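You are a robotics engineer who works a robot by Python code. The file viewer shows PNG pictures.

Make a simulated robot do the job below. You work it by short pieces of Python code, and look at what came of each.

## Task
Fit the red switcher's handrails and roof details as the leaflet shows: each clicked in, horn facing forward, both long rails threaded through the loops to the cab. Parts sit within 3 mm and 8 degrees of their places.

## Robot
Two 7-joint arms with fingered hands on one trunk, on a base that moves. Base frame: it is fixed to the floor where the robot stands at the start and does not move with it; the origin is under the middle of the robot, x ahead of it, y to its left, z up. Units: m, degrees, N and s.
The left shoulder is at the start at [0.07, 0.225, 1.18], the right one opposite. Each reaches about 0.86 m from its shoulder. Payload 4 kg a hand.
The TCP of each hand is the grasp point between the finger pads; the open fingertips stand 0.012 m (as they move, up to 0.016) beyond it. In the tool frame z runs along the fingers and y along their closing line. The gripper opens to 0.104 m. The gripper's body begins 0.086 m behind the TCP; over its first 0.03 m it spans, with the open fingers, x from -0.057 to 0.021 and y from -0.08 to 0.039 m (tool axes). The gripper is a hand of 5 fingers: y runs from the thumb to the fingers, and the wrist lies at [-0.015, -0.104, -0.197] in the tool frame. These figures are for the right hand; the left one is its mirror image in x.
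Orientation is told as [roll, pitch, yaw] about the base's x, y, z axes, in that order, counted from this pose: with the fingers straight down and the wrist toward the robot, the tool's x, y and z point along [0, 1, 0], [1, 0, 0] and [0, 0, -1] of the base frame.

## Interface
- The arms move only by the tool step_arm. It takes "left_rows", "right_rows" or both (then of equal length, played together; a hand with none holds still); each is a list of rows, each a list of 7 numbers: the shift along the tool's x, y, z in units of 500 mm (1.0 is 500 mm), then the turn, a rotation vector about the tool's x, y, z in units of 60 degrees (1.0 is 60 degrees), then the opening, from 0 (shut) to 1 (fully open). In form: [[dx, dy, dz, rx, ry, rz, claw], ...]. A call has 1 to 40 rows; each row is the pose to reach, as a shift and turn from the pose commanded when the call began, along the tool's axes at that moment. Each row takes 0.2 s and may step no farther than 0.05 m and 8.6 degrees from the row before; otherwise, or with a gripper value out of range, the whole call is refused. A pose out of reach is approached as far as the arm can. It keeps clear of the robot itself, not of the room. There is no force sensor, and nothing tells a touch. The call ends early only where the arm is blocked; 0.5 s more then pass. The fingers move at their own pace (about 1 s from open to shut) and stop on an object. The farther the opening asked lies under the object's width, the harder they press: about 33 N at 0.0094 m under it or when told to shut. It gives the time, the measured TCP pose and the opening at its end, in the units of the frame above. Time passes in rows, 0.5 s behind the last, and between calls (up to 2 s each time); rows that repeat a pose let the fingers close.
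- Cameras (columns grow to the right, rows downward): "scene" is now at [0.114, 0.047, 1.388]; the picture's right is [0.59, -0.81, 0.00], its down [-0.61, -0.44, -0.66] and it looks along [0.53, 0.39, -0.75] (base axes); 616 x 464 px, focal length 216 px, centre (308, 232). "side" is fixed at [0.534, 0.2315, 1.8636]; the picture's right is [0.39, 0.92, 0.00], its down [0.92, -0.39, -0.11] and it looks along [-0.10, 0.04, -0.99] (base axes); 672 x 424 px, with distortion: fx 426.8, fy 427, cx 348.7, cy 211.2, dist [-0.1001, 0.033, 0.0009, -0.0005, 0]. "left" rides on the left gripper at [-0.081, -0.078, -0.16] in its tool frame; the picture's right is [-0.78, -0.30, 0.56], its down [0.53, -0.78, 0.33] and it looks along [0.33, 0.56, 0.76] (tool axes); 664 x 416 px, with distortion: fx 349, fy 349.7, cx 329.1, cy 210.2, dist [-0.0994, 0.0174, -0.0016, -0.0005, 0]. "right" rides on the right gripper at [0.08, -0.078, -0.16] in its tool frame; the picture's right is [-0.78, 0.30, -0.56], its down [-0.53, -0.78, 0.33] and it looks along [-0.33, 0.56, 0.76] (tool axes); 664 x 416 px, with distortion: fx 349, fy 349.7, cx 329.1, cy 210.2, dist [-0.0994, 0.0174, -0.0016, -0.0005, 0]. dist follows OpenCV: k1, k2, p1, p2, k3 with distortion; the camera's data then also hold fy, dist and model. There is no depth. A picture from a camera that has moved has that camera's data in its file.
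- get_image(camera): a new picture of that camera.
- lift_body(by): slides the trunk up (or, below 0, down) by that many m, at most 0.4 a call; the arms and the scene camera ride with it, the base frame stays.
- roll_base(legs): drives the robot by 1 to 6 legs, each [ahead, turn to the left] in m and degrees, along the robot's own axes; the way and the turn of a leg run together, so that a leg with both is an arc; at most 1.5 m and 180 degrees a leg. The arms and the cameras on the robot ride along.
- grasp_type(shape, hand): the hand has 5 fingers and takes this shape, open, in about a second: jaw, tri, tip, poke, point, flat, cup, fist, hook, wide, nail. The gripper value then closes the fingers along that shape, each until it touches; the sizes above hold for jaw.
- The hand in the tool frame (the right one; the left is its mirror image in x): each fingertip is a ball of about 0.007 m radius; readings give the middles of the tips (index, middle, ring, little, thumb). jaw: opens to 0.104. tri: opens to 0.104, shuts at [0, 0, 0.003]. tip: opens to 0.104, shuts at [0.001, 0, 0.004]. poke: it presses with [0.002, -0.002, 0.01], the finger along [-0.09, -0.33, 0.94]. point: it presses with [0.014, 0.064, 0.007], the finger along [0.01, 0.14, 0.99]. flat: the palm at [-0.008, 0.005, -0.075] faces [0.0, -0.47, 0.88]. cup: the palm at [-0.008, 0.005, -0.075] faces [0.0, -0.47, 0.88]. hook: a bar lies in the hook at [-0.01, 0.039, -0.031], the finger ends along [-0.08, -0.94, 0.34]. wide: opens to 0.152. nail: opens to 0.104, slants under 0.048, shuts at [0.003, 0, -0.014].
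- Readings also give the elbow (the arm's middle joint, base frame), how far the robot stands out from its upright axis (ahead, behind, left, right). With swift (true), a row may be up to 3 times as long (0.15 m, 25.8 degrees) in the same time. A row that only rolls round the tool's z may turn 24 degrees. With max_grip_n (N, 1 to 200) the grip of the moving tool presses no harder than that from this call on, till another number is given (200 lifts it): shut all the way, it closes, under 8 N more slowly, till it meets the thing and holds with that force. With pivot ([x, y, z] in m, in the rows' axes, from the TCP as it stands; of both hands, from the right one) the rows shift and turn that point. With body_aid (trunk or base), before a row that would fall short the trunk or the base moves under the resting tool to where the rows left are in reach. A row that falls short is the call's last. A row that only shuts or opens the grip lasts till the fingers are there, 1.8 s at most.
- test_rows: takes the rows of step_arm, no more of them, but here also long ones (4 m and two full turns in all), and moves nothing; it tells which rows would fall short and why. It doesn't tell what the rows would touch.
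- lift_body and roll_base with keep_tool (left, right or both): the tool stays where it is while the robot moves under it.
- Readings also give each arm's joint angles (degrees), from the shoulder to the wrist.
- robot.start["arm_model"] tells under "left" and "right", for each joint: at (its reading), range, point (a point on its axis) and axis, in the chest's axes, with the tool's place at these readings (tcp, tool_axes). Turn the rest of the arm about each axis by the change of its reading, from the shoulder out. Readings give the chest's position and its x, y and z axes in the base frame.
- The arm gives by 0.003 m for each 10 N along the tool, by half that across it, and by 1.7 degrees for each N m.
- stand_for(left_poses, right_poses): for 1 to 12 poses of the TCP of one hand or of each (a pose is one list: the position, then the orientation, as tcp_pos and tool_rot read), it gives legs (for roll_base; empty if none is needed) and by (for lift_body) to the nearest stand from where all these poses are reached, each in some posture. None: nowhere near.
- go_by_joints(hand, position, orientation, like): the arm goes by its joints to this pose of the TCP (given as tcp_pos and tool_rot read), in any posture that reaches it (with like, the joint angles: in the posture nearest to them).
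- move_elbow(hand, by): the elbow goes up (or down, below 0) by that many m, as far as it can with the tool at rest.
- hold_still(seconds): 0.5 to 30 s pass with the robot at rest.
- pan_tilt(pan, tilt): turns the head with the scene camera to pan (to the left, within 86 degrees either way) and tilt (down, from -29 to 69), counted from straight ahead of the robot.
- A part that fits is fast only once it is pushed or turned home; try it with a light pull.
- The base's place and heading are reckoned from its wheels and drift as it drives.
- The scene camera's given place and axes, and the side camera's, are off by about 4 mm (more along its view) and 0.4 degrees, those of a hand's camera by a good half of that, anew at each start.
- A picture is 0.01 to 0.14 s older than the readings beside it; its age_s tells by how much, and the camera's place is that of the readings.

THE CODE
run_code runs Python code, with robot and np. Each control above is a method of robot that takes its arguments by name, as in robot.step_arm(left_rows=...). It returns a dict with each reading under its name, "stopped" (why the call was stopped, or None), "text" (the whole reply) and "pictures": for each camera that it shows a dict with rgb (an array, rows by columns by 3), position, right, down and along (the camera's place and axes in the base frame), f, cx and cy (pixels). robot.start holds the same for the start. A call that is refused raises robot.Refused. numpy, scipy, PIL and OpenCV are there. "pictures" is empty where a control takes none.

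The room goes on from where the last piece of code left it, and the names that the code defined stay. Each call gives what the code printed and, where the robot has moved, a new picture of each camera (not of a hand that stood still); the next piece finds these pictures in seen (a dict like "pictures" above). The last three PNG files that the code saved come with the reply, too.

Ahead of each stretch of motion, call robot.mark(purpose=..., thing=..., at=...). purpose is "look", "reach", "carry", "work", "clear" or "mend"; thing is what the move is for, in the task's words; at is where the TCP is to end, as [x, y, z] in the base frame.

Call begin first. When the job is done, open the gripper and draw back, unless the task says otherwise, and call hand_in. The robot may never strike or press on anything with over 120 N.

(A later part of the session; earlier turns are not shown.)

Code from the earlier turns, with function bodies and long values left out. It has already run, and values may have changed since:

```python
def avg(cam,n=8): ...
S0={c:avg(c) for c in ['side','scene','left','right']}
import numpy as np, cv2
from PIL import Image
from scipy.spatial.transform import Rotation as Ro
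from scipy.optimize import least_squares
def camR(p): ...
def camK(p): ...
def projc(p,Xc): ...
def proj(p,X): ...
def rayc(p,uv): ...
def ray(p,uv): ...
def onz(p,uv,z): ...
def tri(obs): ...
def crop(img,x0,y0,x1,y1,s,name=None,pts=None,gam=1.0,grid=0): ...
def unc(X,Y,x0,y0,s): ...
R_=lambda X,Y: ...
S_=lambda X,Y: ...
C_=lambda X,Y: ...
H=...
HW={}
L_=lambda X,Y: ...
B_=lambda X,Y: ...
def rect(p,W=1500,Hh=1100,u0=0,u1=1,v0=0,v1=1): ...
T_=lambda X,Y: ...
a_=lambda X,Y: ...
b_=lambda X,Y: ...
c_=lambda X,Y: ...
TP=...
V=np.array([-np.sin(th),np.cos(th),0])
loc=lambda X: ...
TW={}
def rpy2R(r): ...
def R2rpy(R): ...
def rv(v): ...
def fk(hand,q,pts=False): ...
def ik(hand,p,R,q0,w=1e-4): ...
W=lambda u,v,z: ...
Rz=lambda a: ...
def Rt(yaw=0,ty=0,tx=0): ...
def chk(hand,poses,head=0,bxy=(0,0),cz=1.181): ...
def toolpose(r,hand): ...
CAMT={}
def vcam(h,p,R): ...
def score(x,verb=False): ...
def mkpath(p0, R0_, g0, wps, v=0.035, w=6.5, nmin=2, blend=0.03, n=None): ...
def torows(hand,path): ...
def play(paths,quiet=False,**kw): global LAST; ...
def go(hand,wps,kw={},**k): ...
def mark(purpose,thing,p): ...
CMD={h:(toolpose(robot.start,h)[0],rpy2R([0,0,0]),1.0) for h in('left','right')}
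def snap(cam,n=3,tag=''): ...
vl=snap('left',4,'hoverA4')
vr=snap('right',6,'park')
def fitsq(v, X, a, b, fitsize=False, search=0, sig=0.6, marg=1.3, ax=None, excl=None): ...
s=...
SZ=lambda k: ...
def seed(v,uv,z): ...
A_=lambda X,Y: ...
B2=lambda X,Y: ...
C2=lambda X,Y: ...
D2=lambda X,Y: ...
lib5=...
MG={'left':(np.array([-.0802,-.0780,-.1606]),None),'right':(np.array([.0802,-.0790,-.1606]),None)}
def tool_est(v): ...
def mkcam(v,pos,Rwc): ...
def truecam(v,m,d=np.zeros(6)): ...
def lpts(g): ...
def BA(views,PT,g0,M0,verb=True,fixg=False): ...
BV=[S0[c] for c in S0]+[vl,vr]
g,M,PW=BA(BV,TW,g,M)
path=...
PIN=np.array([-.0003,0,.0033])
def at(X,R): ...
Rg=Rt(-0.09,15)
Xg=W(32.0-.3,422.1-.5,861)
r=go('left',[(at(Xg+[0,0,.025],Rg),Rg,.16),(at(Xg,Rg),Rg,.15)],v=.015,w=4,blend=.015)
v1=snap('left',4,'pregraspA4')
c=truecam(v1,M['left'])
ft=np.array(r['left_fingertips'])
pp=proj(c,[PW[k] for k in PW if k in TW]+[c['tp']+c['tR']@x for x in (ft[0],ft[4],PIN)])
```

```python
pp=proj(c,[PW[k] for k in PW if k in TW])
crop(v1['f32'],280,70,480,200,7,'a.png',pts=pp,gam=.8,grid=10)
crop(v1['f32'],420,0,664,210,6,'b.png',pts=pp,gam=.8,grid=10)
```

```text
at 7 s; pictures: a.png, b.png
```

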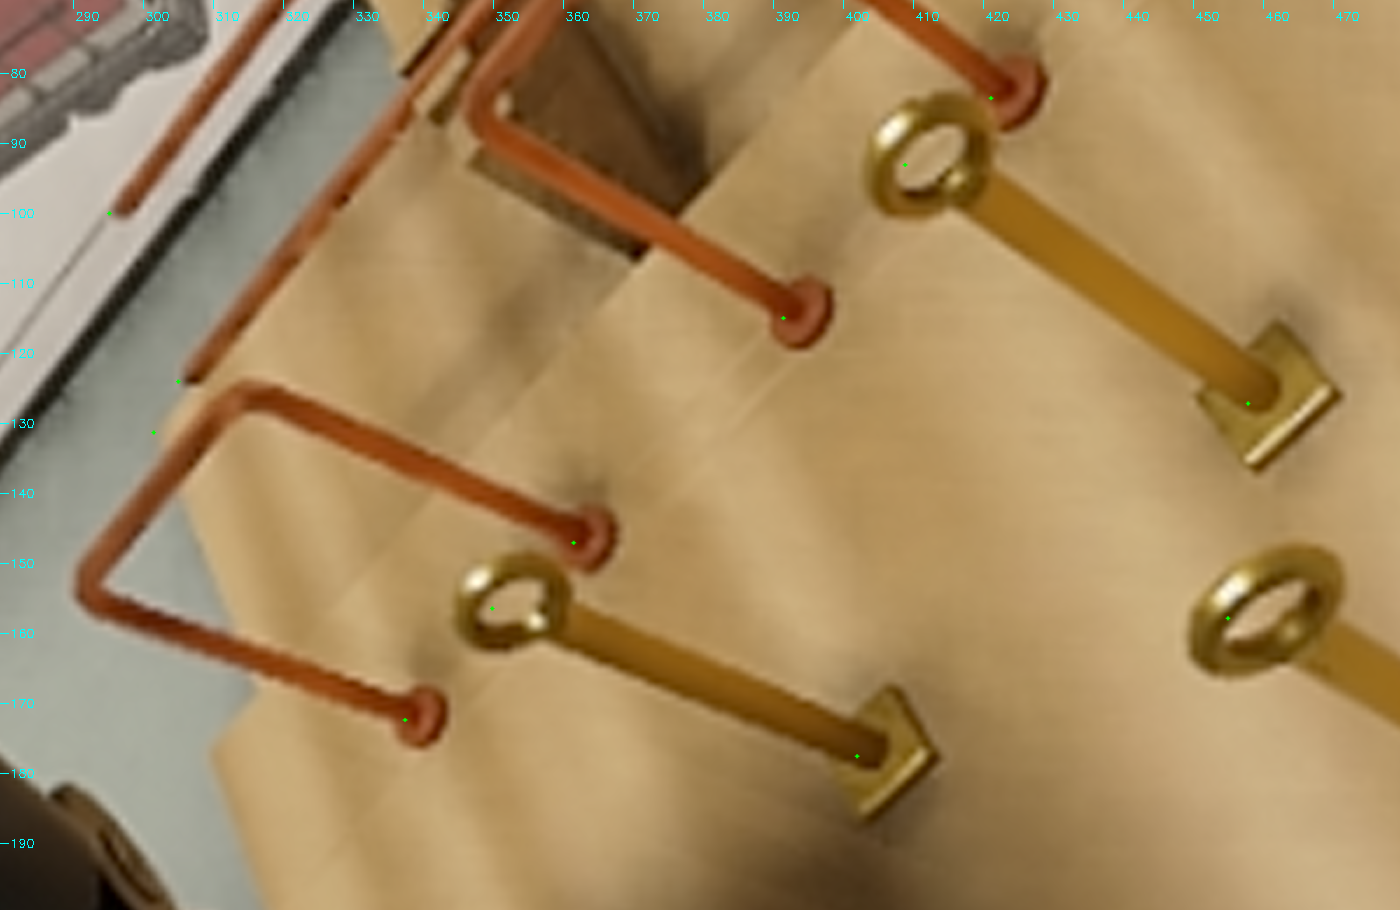

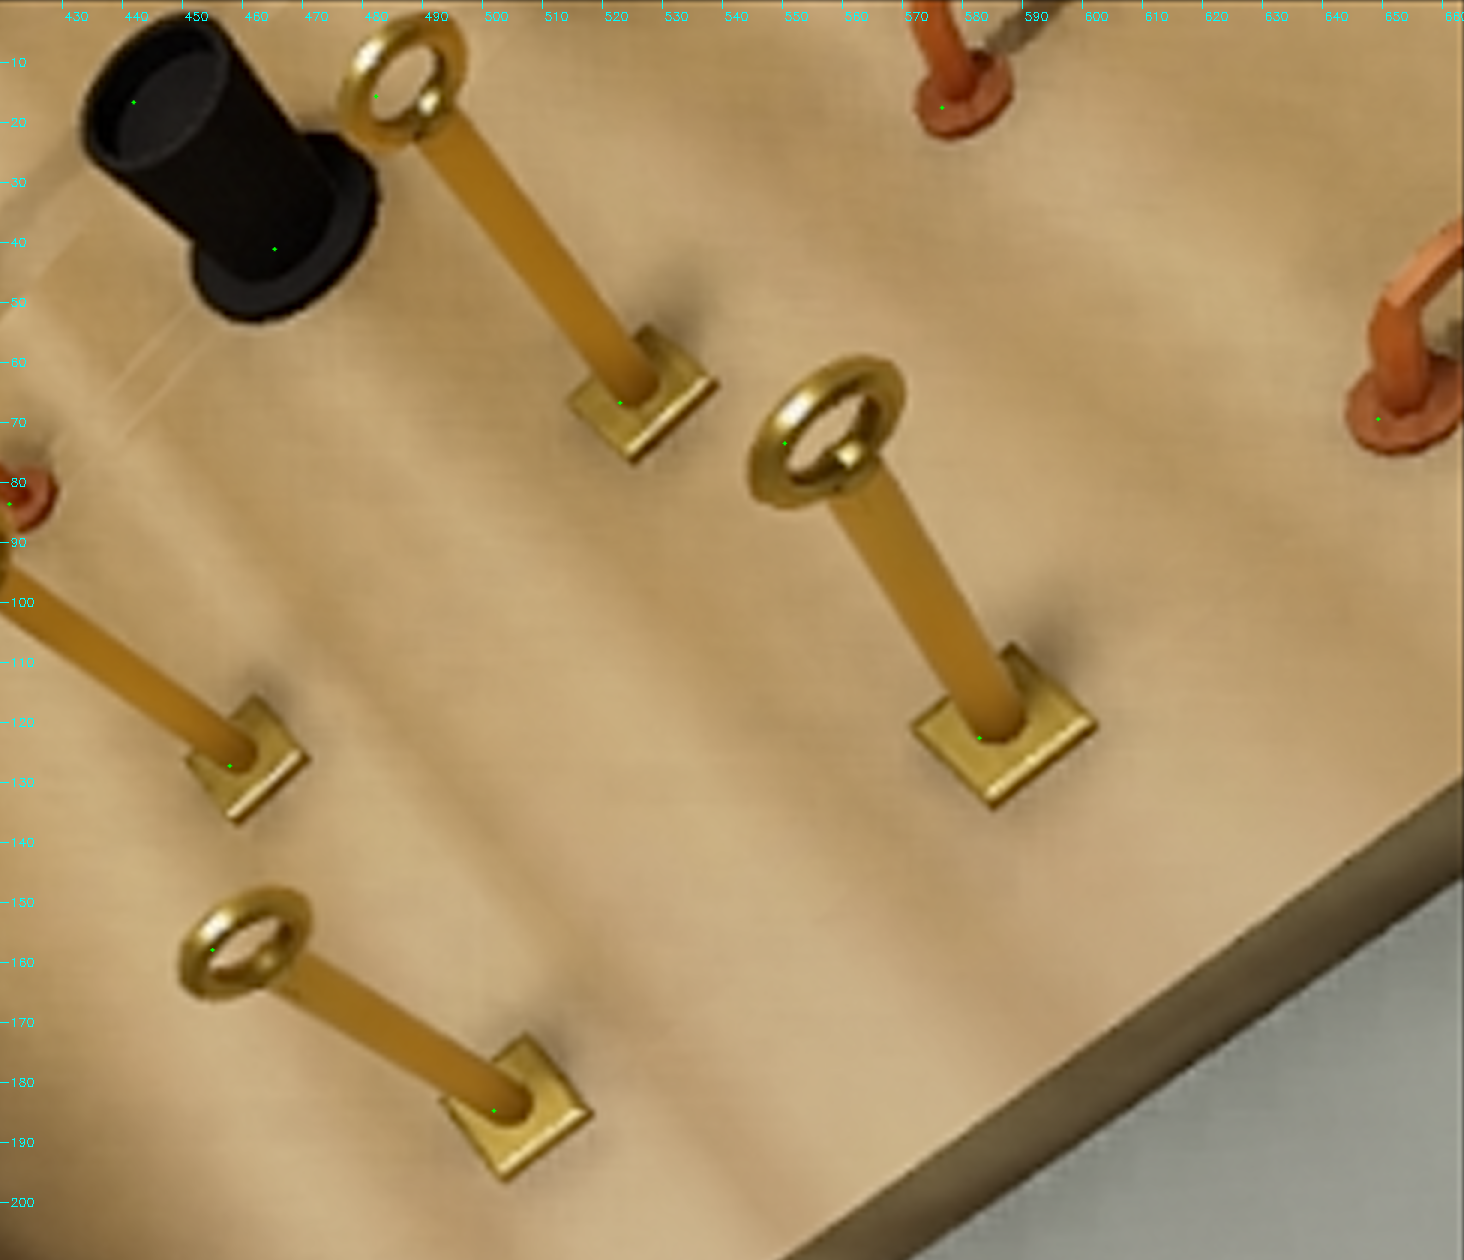

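```python
A_=lambda X,Y:unc(X,Y,290,200,8); B2=lambda X,Y:unc(X,Y,280,70,7); C2=lambda X,Y:unc(X,Y,420,0,6)
v1['obs']={k:(np.array(uv),.25) for k,uv in {'sA4':A_(750,608),'sA4t':A_(300,570),'sB4':A_(549,155),'sA3':A_(1188,283),'sA3t':A_(765,175),
 'sB3':B2(874,752),'sB3t':B2(514,602),'sB2':B2(1263,392),'sB2t':B2(929,154),'sA2':C2(513,1103),'sA2t':C2(246,942),'sA1':C2(1002,720),'sA1t':C2(828,431),'sB1':C2(641,389),'sB1t':C2(403,78),
 'g4b':C2(963,91),'g3b':C2(1405,396),'st2':C2(286,227),'st2t':C2(156,90),'e1a':B2(1015,91),'e1b':B2(799,312),'e2a':B2(586,537),'e2b':B2(418,714),'tip1':B2(188,382),'tip2':B2(121,214),'trayFL':A_(622,1046)}.items()}
v1['tobs']=[(ft[0],np.array(A_(332,408)),1.2),(ft[4],np.array(A_(465,782)),2.0)]
s=open('lib5.py').read()
s=s.replace("        for c in cams: r.append(M[c]/","        for grp in LEVEL:\n            z=np.array([P[k][2] for k in grp if k in P])*1000; r.append((z-z.mean())/.15)\n        for c in cams: r.append(M[c]/")
open('lib5.py','w').write(s); exec(s)
SN=['sA1','sA2','sA3','sA4','sB1','sB2','sB3','sB4']
LEVEL=[SN,[k+'t' for k in SN],['e1a','e1b','e2a','e2b'],['g%d%s'%(i,a) for i in(1,2,3,4) for a in 'ab'],['tip1','tip2','ring1','ring2']]
BV.append(v1)
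g,M,PW=BA(BV,{k:PW.get(k,TW[k]) for k in TW},g,M)
for k in PW:
    if k in TW: print(k,(loc(PW[k])*1000).round(1),end='; ')
c=v1['c']; print('\ntool',(loc(c['tp'])*1000).round(2),(loc(CMD['left'][0])*1000).round(2),'pinch',(loc(c['tp']+c['tR']@PIN)*1000).round(2), np.degrees(Ro.from_matrix(c['tR']@CMD['left'][1].T).as_rotvec()).round(2))
```

```text
side start 52 rms 0.16 [0. 0. 0. 0. 0. 0.] []
scene start 55 rms 0.26 [0. 0. 0. 0. 0. 0.] []
left start 40 rms 0.20 [-0.02  0.15  0.05  0.04  0.03 -0.01] []
right start 32 rms 0.08 [ 0.47 -0.19 -0.2  -0.06 -0.01  0.02] []
left hoverA4 31 rms 0.23 [-0.62 -0.7  -0.12 -0.13 -0.05  0.09] [('st2', [0.3, -1.3])]
   tip [-0.5 -1. ]
   tip [ 0.1 -0.8]
right park 20 rms 0.03 [-0.29 -0.15  0.33  0.02  0.04 -0.01] []
left pregraspA4 26 rms 0.15 [ 0.45  0.84 -0.05  0.05  0.03 -0.08] []
   tip [1.1 0.8]
   tip [-0.6  1.4]
left [ 1.74 -0.36  2.79  0.04 -0.3   0.06] +- [0.68 0.65 0.85 0.12 0.12 0.11]
right [ 0.49  1.4  -0.11  0.04 -0.27  0.04] +- [0.84 1.11 1.13 0.07 0.08 0.09]
side [ 0.17  0.45  0.81  0.08 -0.19  0.08] +- [2.08 1.82 1.85 0.11 0.11 0.1 ]
scene [-0.15  3.16 -1.57 -0.02  0.31 -0.21] +- [1.43 1.65 1.58 0.13 0.13 0.1 ]
g [3.19, 1.3, -0.07, 879.24, 953.19, 989.27, 57.99, 60.05, 58.96, 45.05, 17.01, 40.05, 104.13, 214.21, 248.27, 15.01, 72.12, 140.23, 178.26, 296.36] +- [0.88 0.77 0.09 0.77 0.73 0.81]
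sA1 [ 31.2 286.6 822. ]; sA2 [ 31.4 331.5 822. ]; sA3 [ 31.3 376.5 822. ]; sA4 [ 31.5 421.3 822. ]; sB1 [ 76.1 286.5 822. ]; sB2 [ 76.3 331.5 822. ]; sB3 [ 76.4 376.6 822. ]; sB4 [ 76.4 421.4 822. ]; sA1t [ 31.5 286.6 868.9]; sA2t [ 31.6 331.7 869. ]; sA3t [ 31.7 376.7 869. ]; sB1t [ 76.8 286.5 869. ]; sB2t [ 76.8 331.7 869. ]; sB3t [ 76.6 376.8 868.9]; e1a [121.6 332.3 820.9]; e1b [121.7 360.5 821. ]; e2a [121.8 392.5 821. ]; g1a [ 31.1 165.9 820.8]; g1b [ 31.5 196.2 820.8]; g2a [ 77.  166.  820.8]; g2b [ 76.7 196.  820.9]; g3a [ 31.5 224.3 820.8]; g3b [ 31.7 254.4 820.9]; g4a [ 76.8 224.3 820.8]; g4b [ 76.7 254.3 820.8]; st1 [122.5 256.  819.4]; st2 [122.2 296.3 819.7]; st1t [120.4 257.  847.3]; st2t [121.4 296.4 846. ]; ring1 [164.2 190.5 841.5]; ring2 [196.8 190.5 841.5]; tip1 [164.5 416.9 841.6]; tip2 [196.8 416.8 841.5]; trayFR [  9.  150.8 817. ]; trayFL [  7.9 449.4 821.4]; trayBR [211.5 150.8 805.7]; trayBL [211.6 450.8 805.8]; sA4t [ 31.7 421.7 869. ]; sB4t [ 76.6 421.8 869. ]; e2b [121.8 420.5 821. ]; 
tool [ 31.64 421.68 863.77] [ 31.7  421.04 864.27] pinch [ 31.64 422.24 860.5 ] [-0.02  0.07 -0.13]
at 7 s; pictures: none, as the robot has not moved
```

```python
p,R,gg=CMD['left']; p=p-V*.0006
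r=play({'left':[(p,R,.15),(p,R,0.),(p,R,0.)]},max_grip_n=20); print(r['left_fingertips'])
v2=snap('left',4,'heldA4')
crop(v2['f32'],300,230,410,320,11,'a.png',gam=.6,grid=10)
```

```text
left t 8.7 uvz [ 30.7 421.2 865.1] err [-1.   0.8  0.8] [-0.1   0.1  -0.06] w 0.0001 q [55, 103, -88, 132, 27, -57, 72]
[[-0.0022, 0.0023, 0.0028], [0.0091, -0.0039, -0.0511], [0.0245, -0.0068, -0.0603], [0.0358, -0.0076, -0.066], [0.0028, -0.0021, 0.0011]]
at 9 s; pictures: scene, left, side, a.png
```

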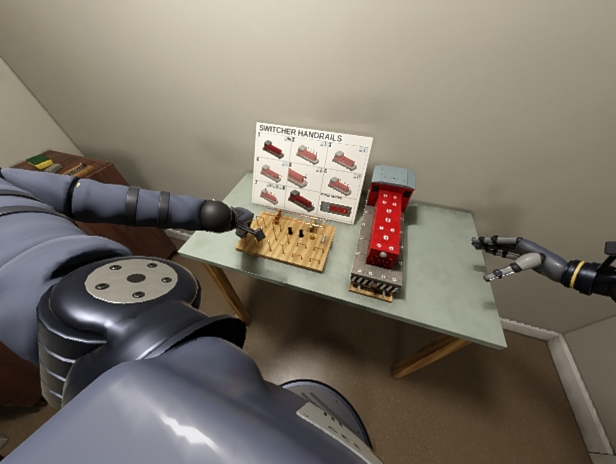

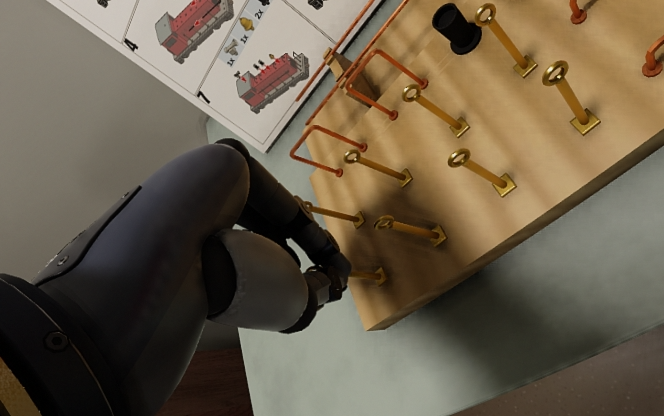

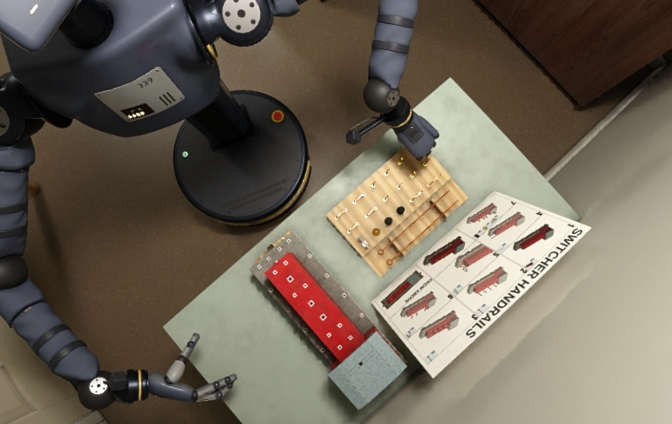

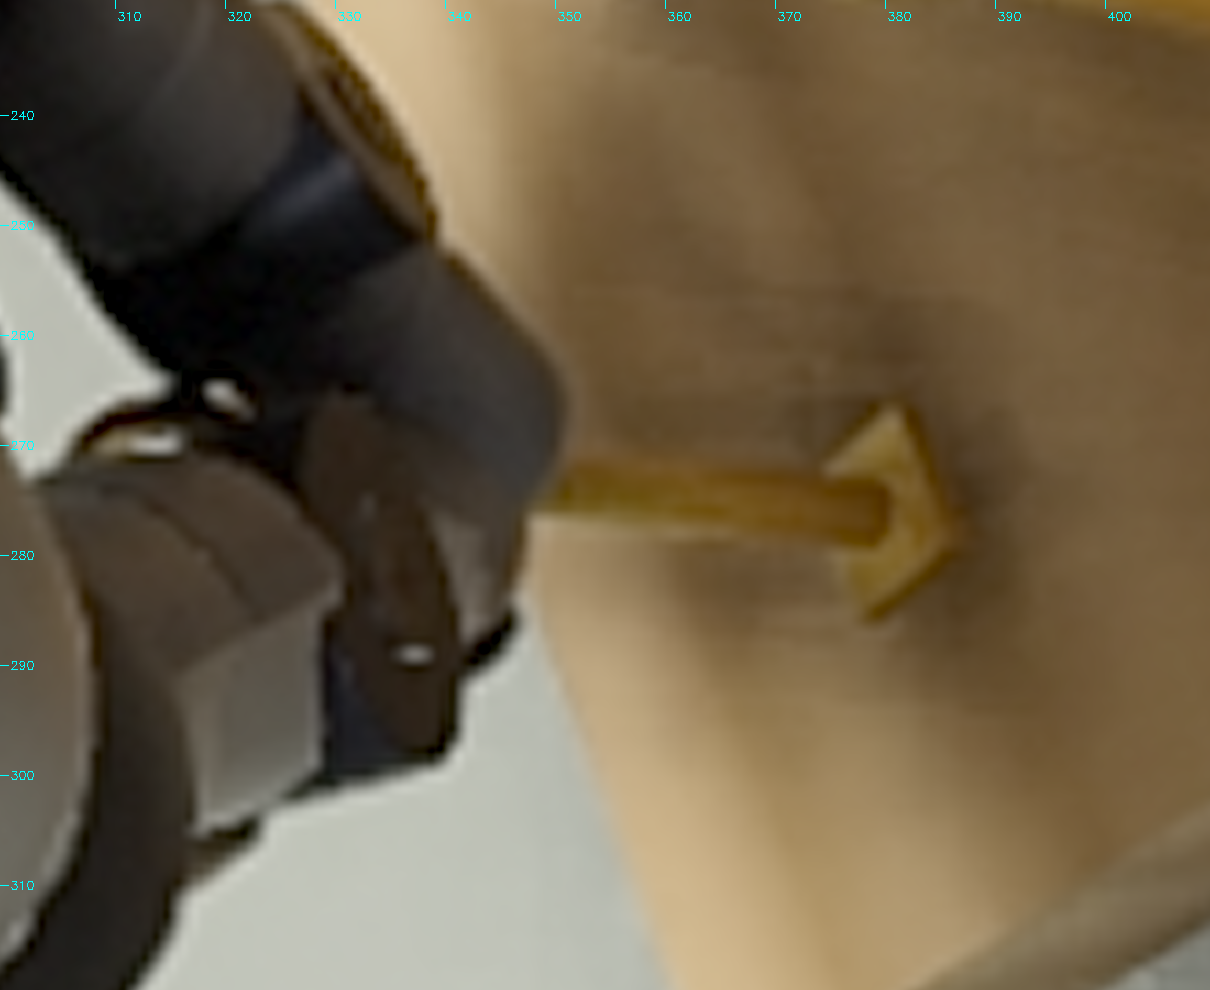

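```python
a=crop(v1['f32'],300,245,400,305,11,gam=.5,grid=10); b=crop(v2['f32'],300,245,400,305,11,gam=.5,grid=10)
Image.fromarray(np.vstack([a,b])).save('a.png')
sc=avg('scene',3); sd_=avg('side',3)
a=crop(sc['f32'],225,205,285,265,10,gam=.7); b=crop(sd_['f32'],390,115,450,175,10,gam=.7)
Image.fromarray(np.hstack([a,b])).save('b.png')
# picture shift of the still parts
for (x0,y0,x1,y1) in ((440,100,480,140),(480,160,530,205),(420,215,455,250),(345,205,375,235),(560,100,610,140)):
    A=v1['f32'][y0:y1,x0:x1].mean(2); B=v2['f32'][y0:y1,x0:x1].mean(2); w=np.eye(2,3,dtype=np.float32)
    print(cv2.findTransformECC(A,B,w,cv2.MOTION_TRANSLATION)[1][:,2].round(2))
```

```text
[-1.45  0.68]
[-1.72  0.63]
[-1.23  0.15]
[-0.72  0.45]
[-2.13  0.9 ]
at 9 s; pictures: a.png, b.png
```

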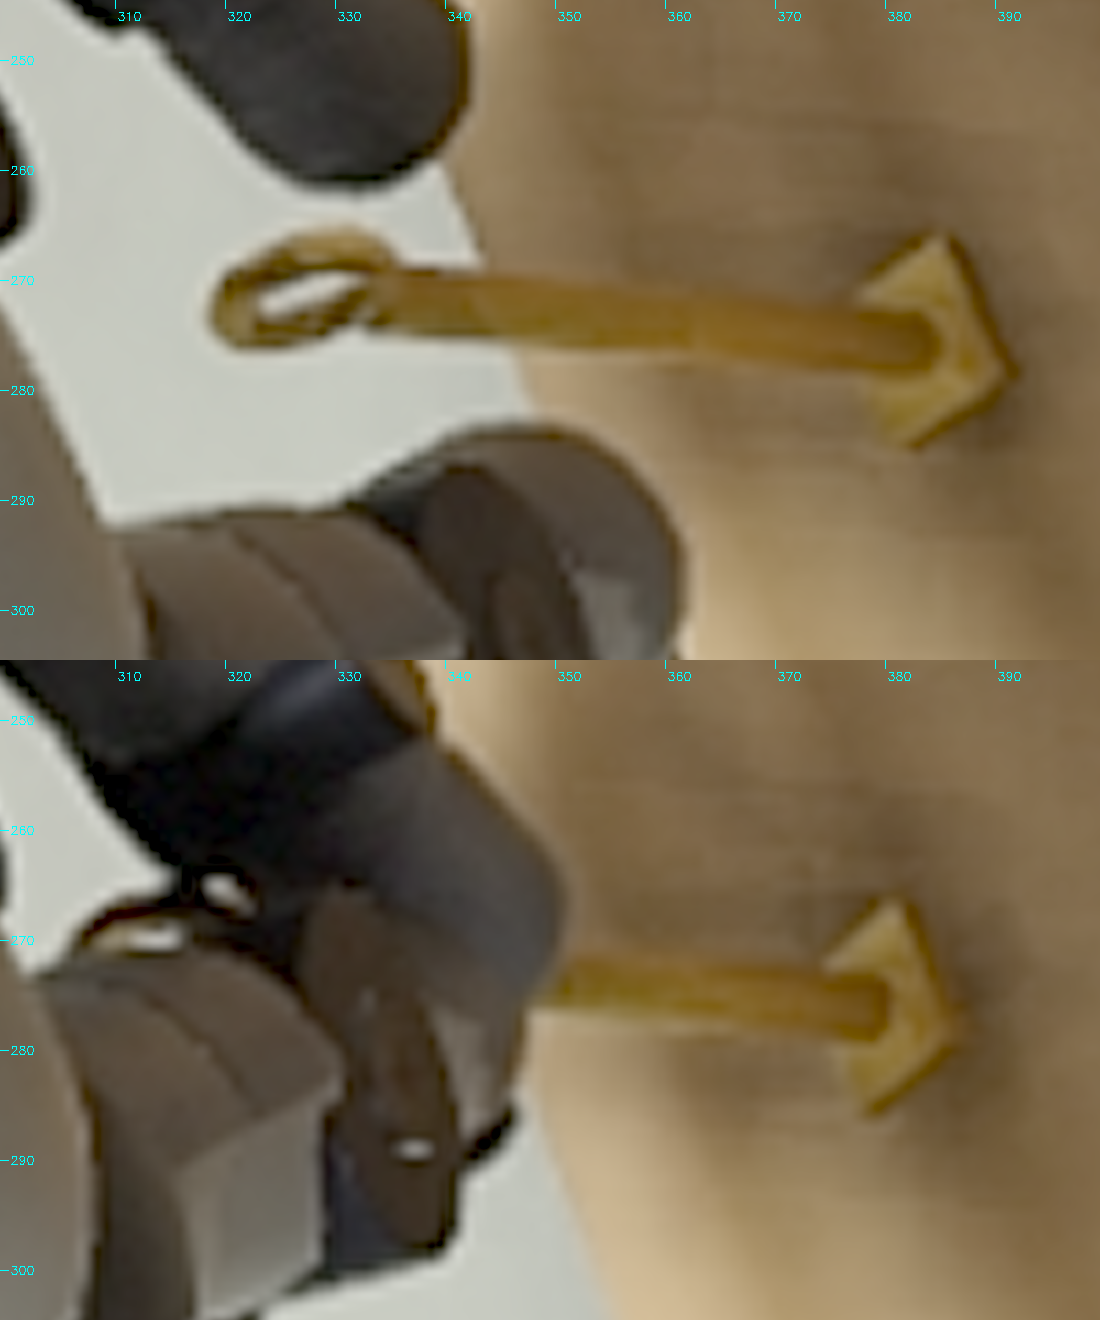

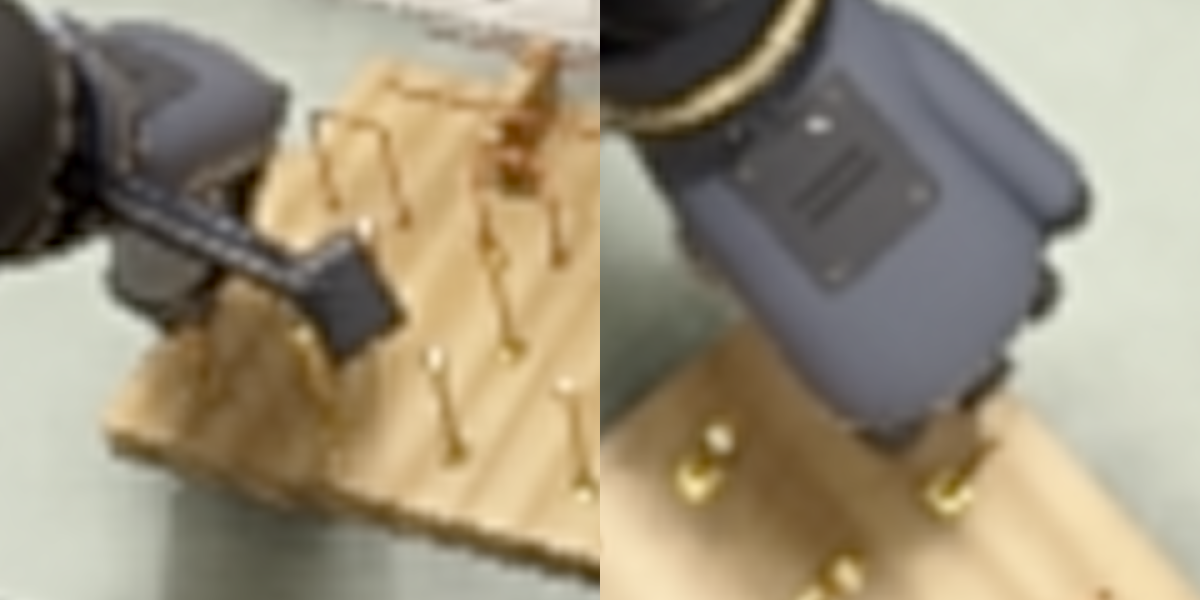

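```python
p,R,gg=CMD['left']; p2=p+np.array([0,0,.0085])
mark('mend','first handrail stanchion',p2)
r=play({'left':[(p,R,.14),(p,R,.14),(p+[0,0,.003],R,.14),(p+[0,0,.007],R,.14),(p2,R,.14)]}); print(r['left_fingertips'])
v3=snap('left',4,'reopenA4')
crop(v3['f32'],300,230,410,320,11,'a.png',gam=.6,grid=10)
```

```text
left t 10.6 uvz [ 30.6 420.8 872. ] err [-1.1  0.4 -0.8] [-0.1   0.   -0.06] w 0.0133 q [55, 104, -86, 132, 29, -57, 70]
[[-0.0001, 0.0137, 0.0037], [0.0086, -0.004, -0.0472], [0.0254, -0.0064, -0.0556], [0.0366, -0.0078, -0.0622], [-0.0009, -0.0148, 0.0027]]
at 11 s; pictures: scene, left, side, a.png
```

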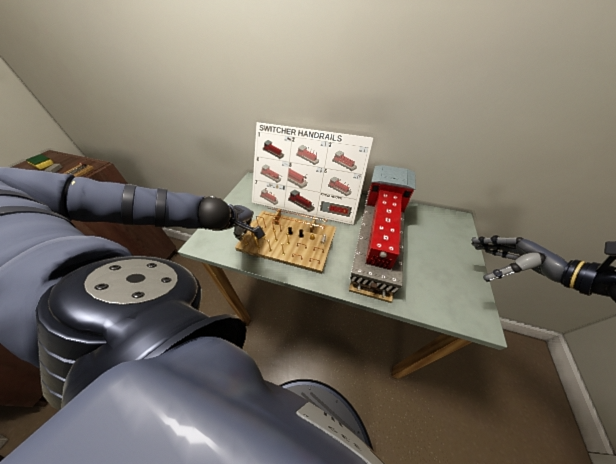

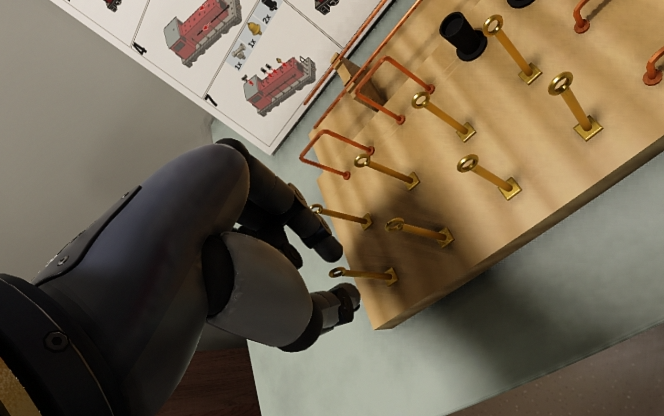

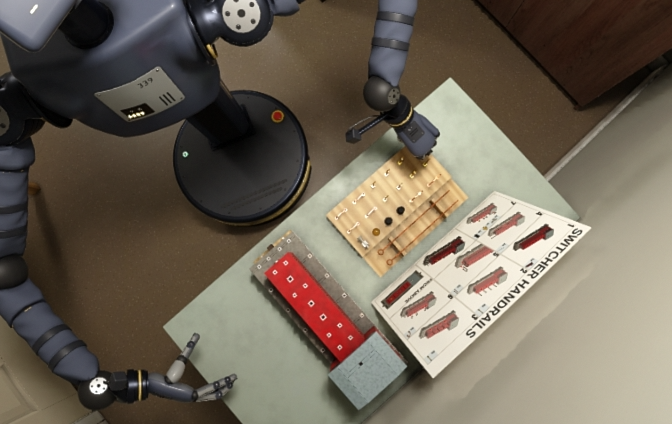

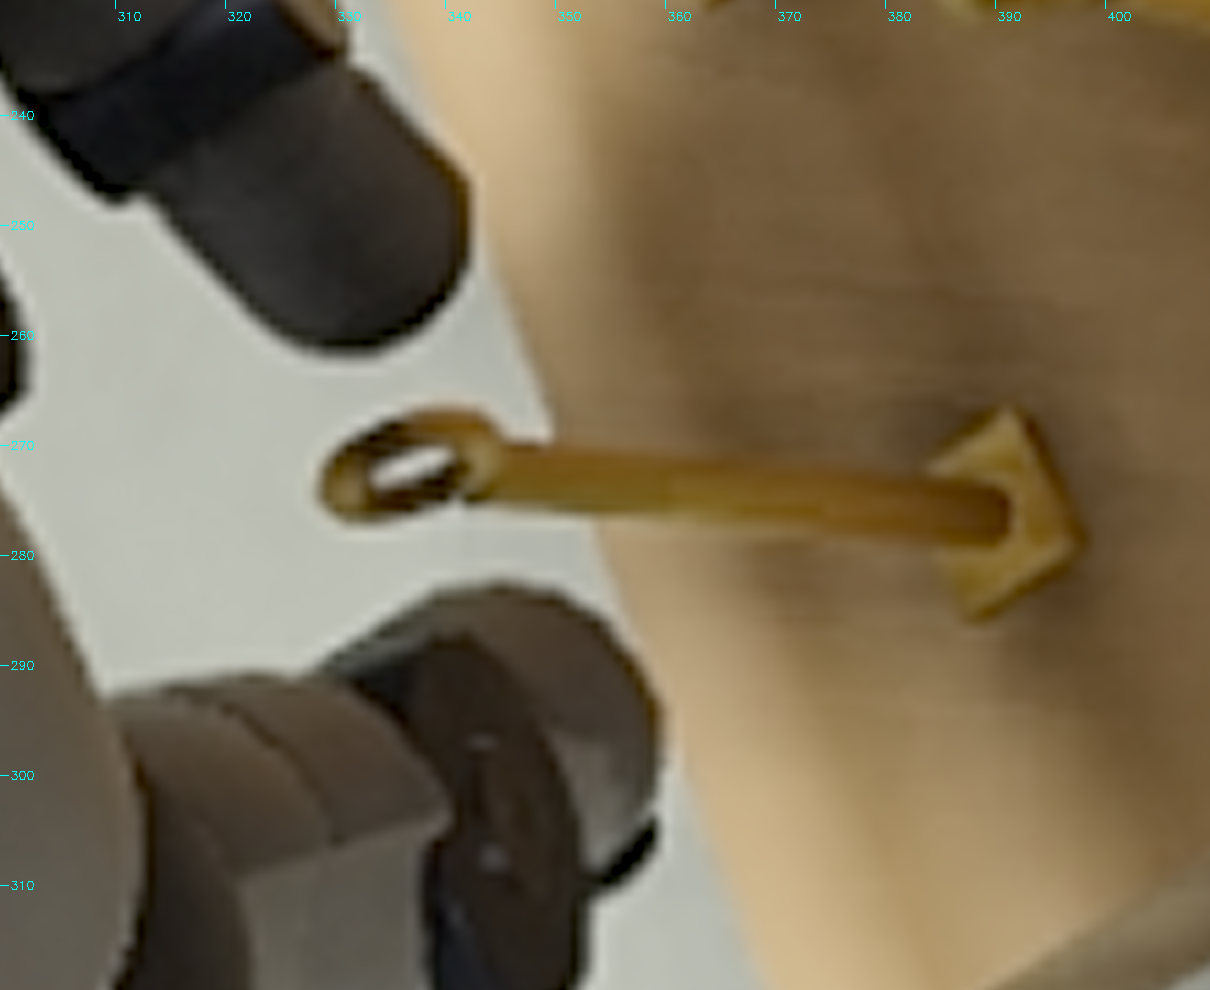

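```python
p,R,gg=CMD['left']
r=play({'left':[(p,R,0.),(p,R,0.)]},max_grip_n=6); print(r['left_fingertips'])
v4=snap('left',4,'held2A4')
crop(v4['f32'],300,230,410,320,11,'a.png',gam=.6,grid=10)
```

```text
left t 11.9 uvz [ 30.9 421.  872. ] err [-0.8  0.6 -0.8] [-0.1   0.   -0.06] w 0.0001 q [55, 104, -86, 132, 29, -57, 70]
[[-0.0017, 0.0029, 0.0038], [0.009, -0.0041, -0.0494], [0.0246, -0.007, -0.0583], [0.0354, -0.0085, -0.0641], [0.0003, -0.0085, 0.0028]]
at 12 s; pictures: scene, left, side, a.png
```

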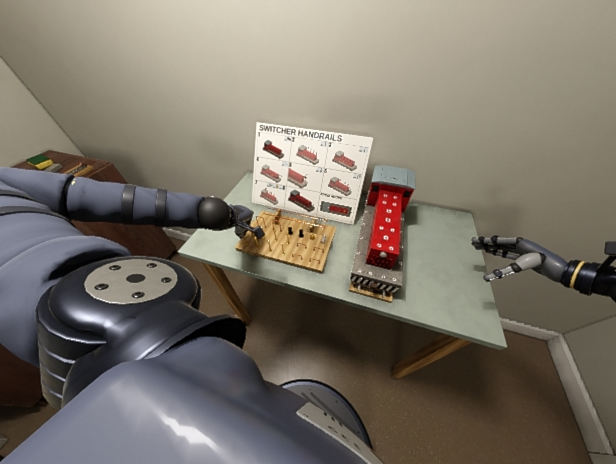

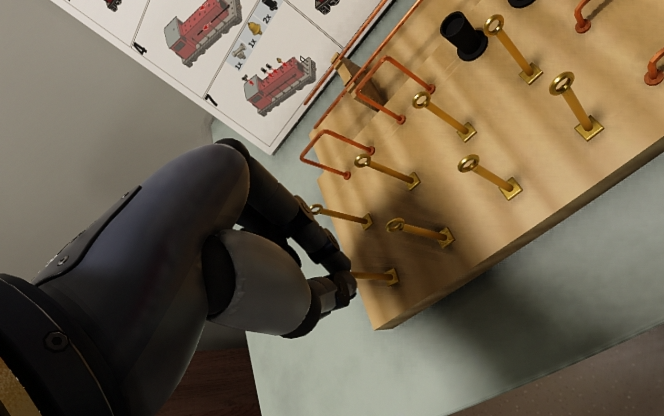

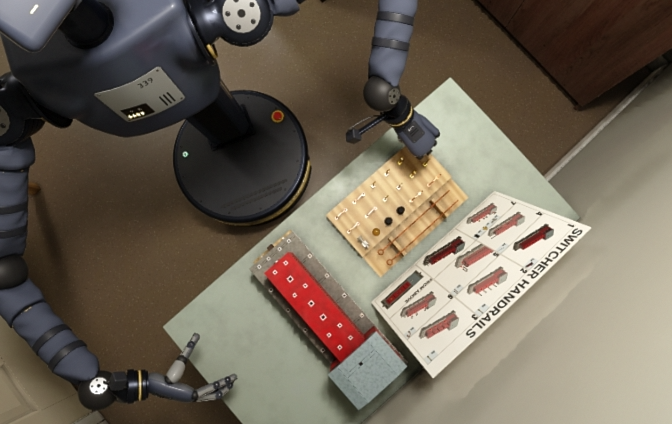

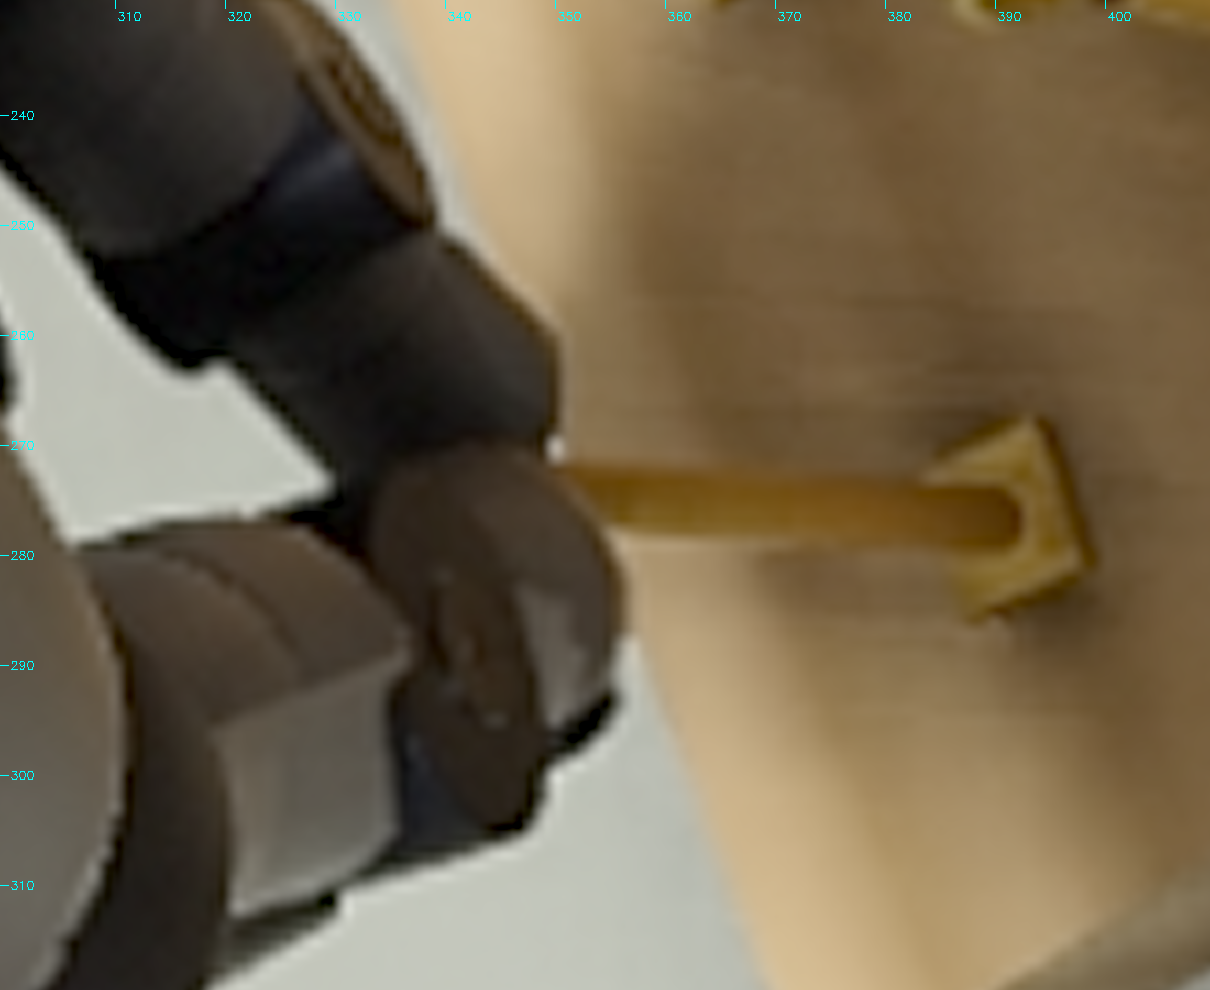

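```python
p,R,gg=CMD['left']
mark('carry','first handrail stanchion',W(61,-58,951))
r=play({'left':[(p+[0,0,z/1000],R,0.) for z in (2,6,12,20,28,32)]}); print(r['left_fingertips'])
v5=snap('left',4,'liftA4')
crop(v5['f32'],320,245,420,315,12,'a.png',gam=.6,grid=10)
```

```text
left t 13.6 uvz [ 31.2 420.4 906.3] err [-0.5 -0.   1.5] [-0.1   0.   -0.06] w 0.0001 q [58, 107, -82, 135, 36, -59, 65]
[[-0.0018, 0.0026, 0.0037], [0.0081, -0.0026, -0.0578], [0.0243, -0.0047, -0.0652], [0.0372, -0.0063, -0.0694], [0.0009, -0.0073, 0.0015]]
at 14 s; pictures: scene, left, side, a.png
```

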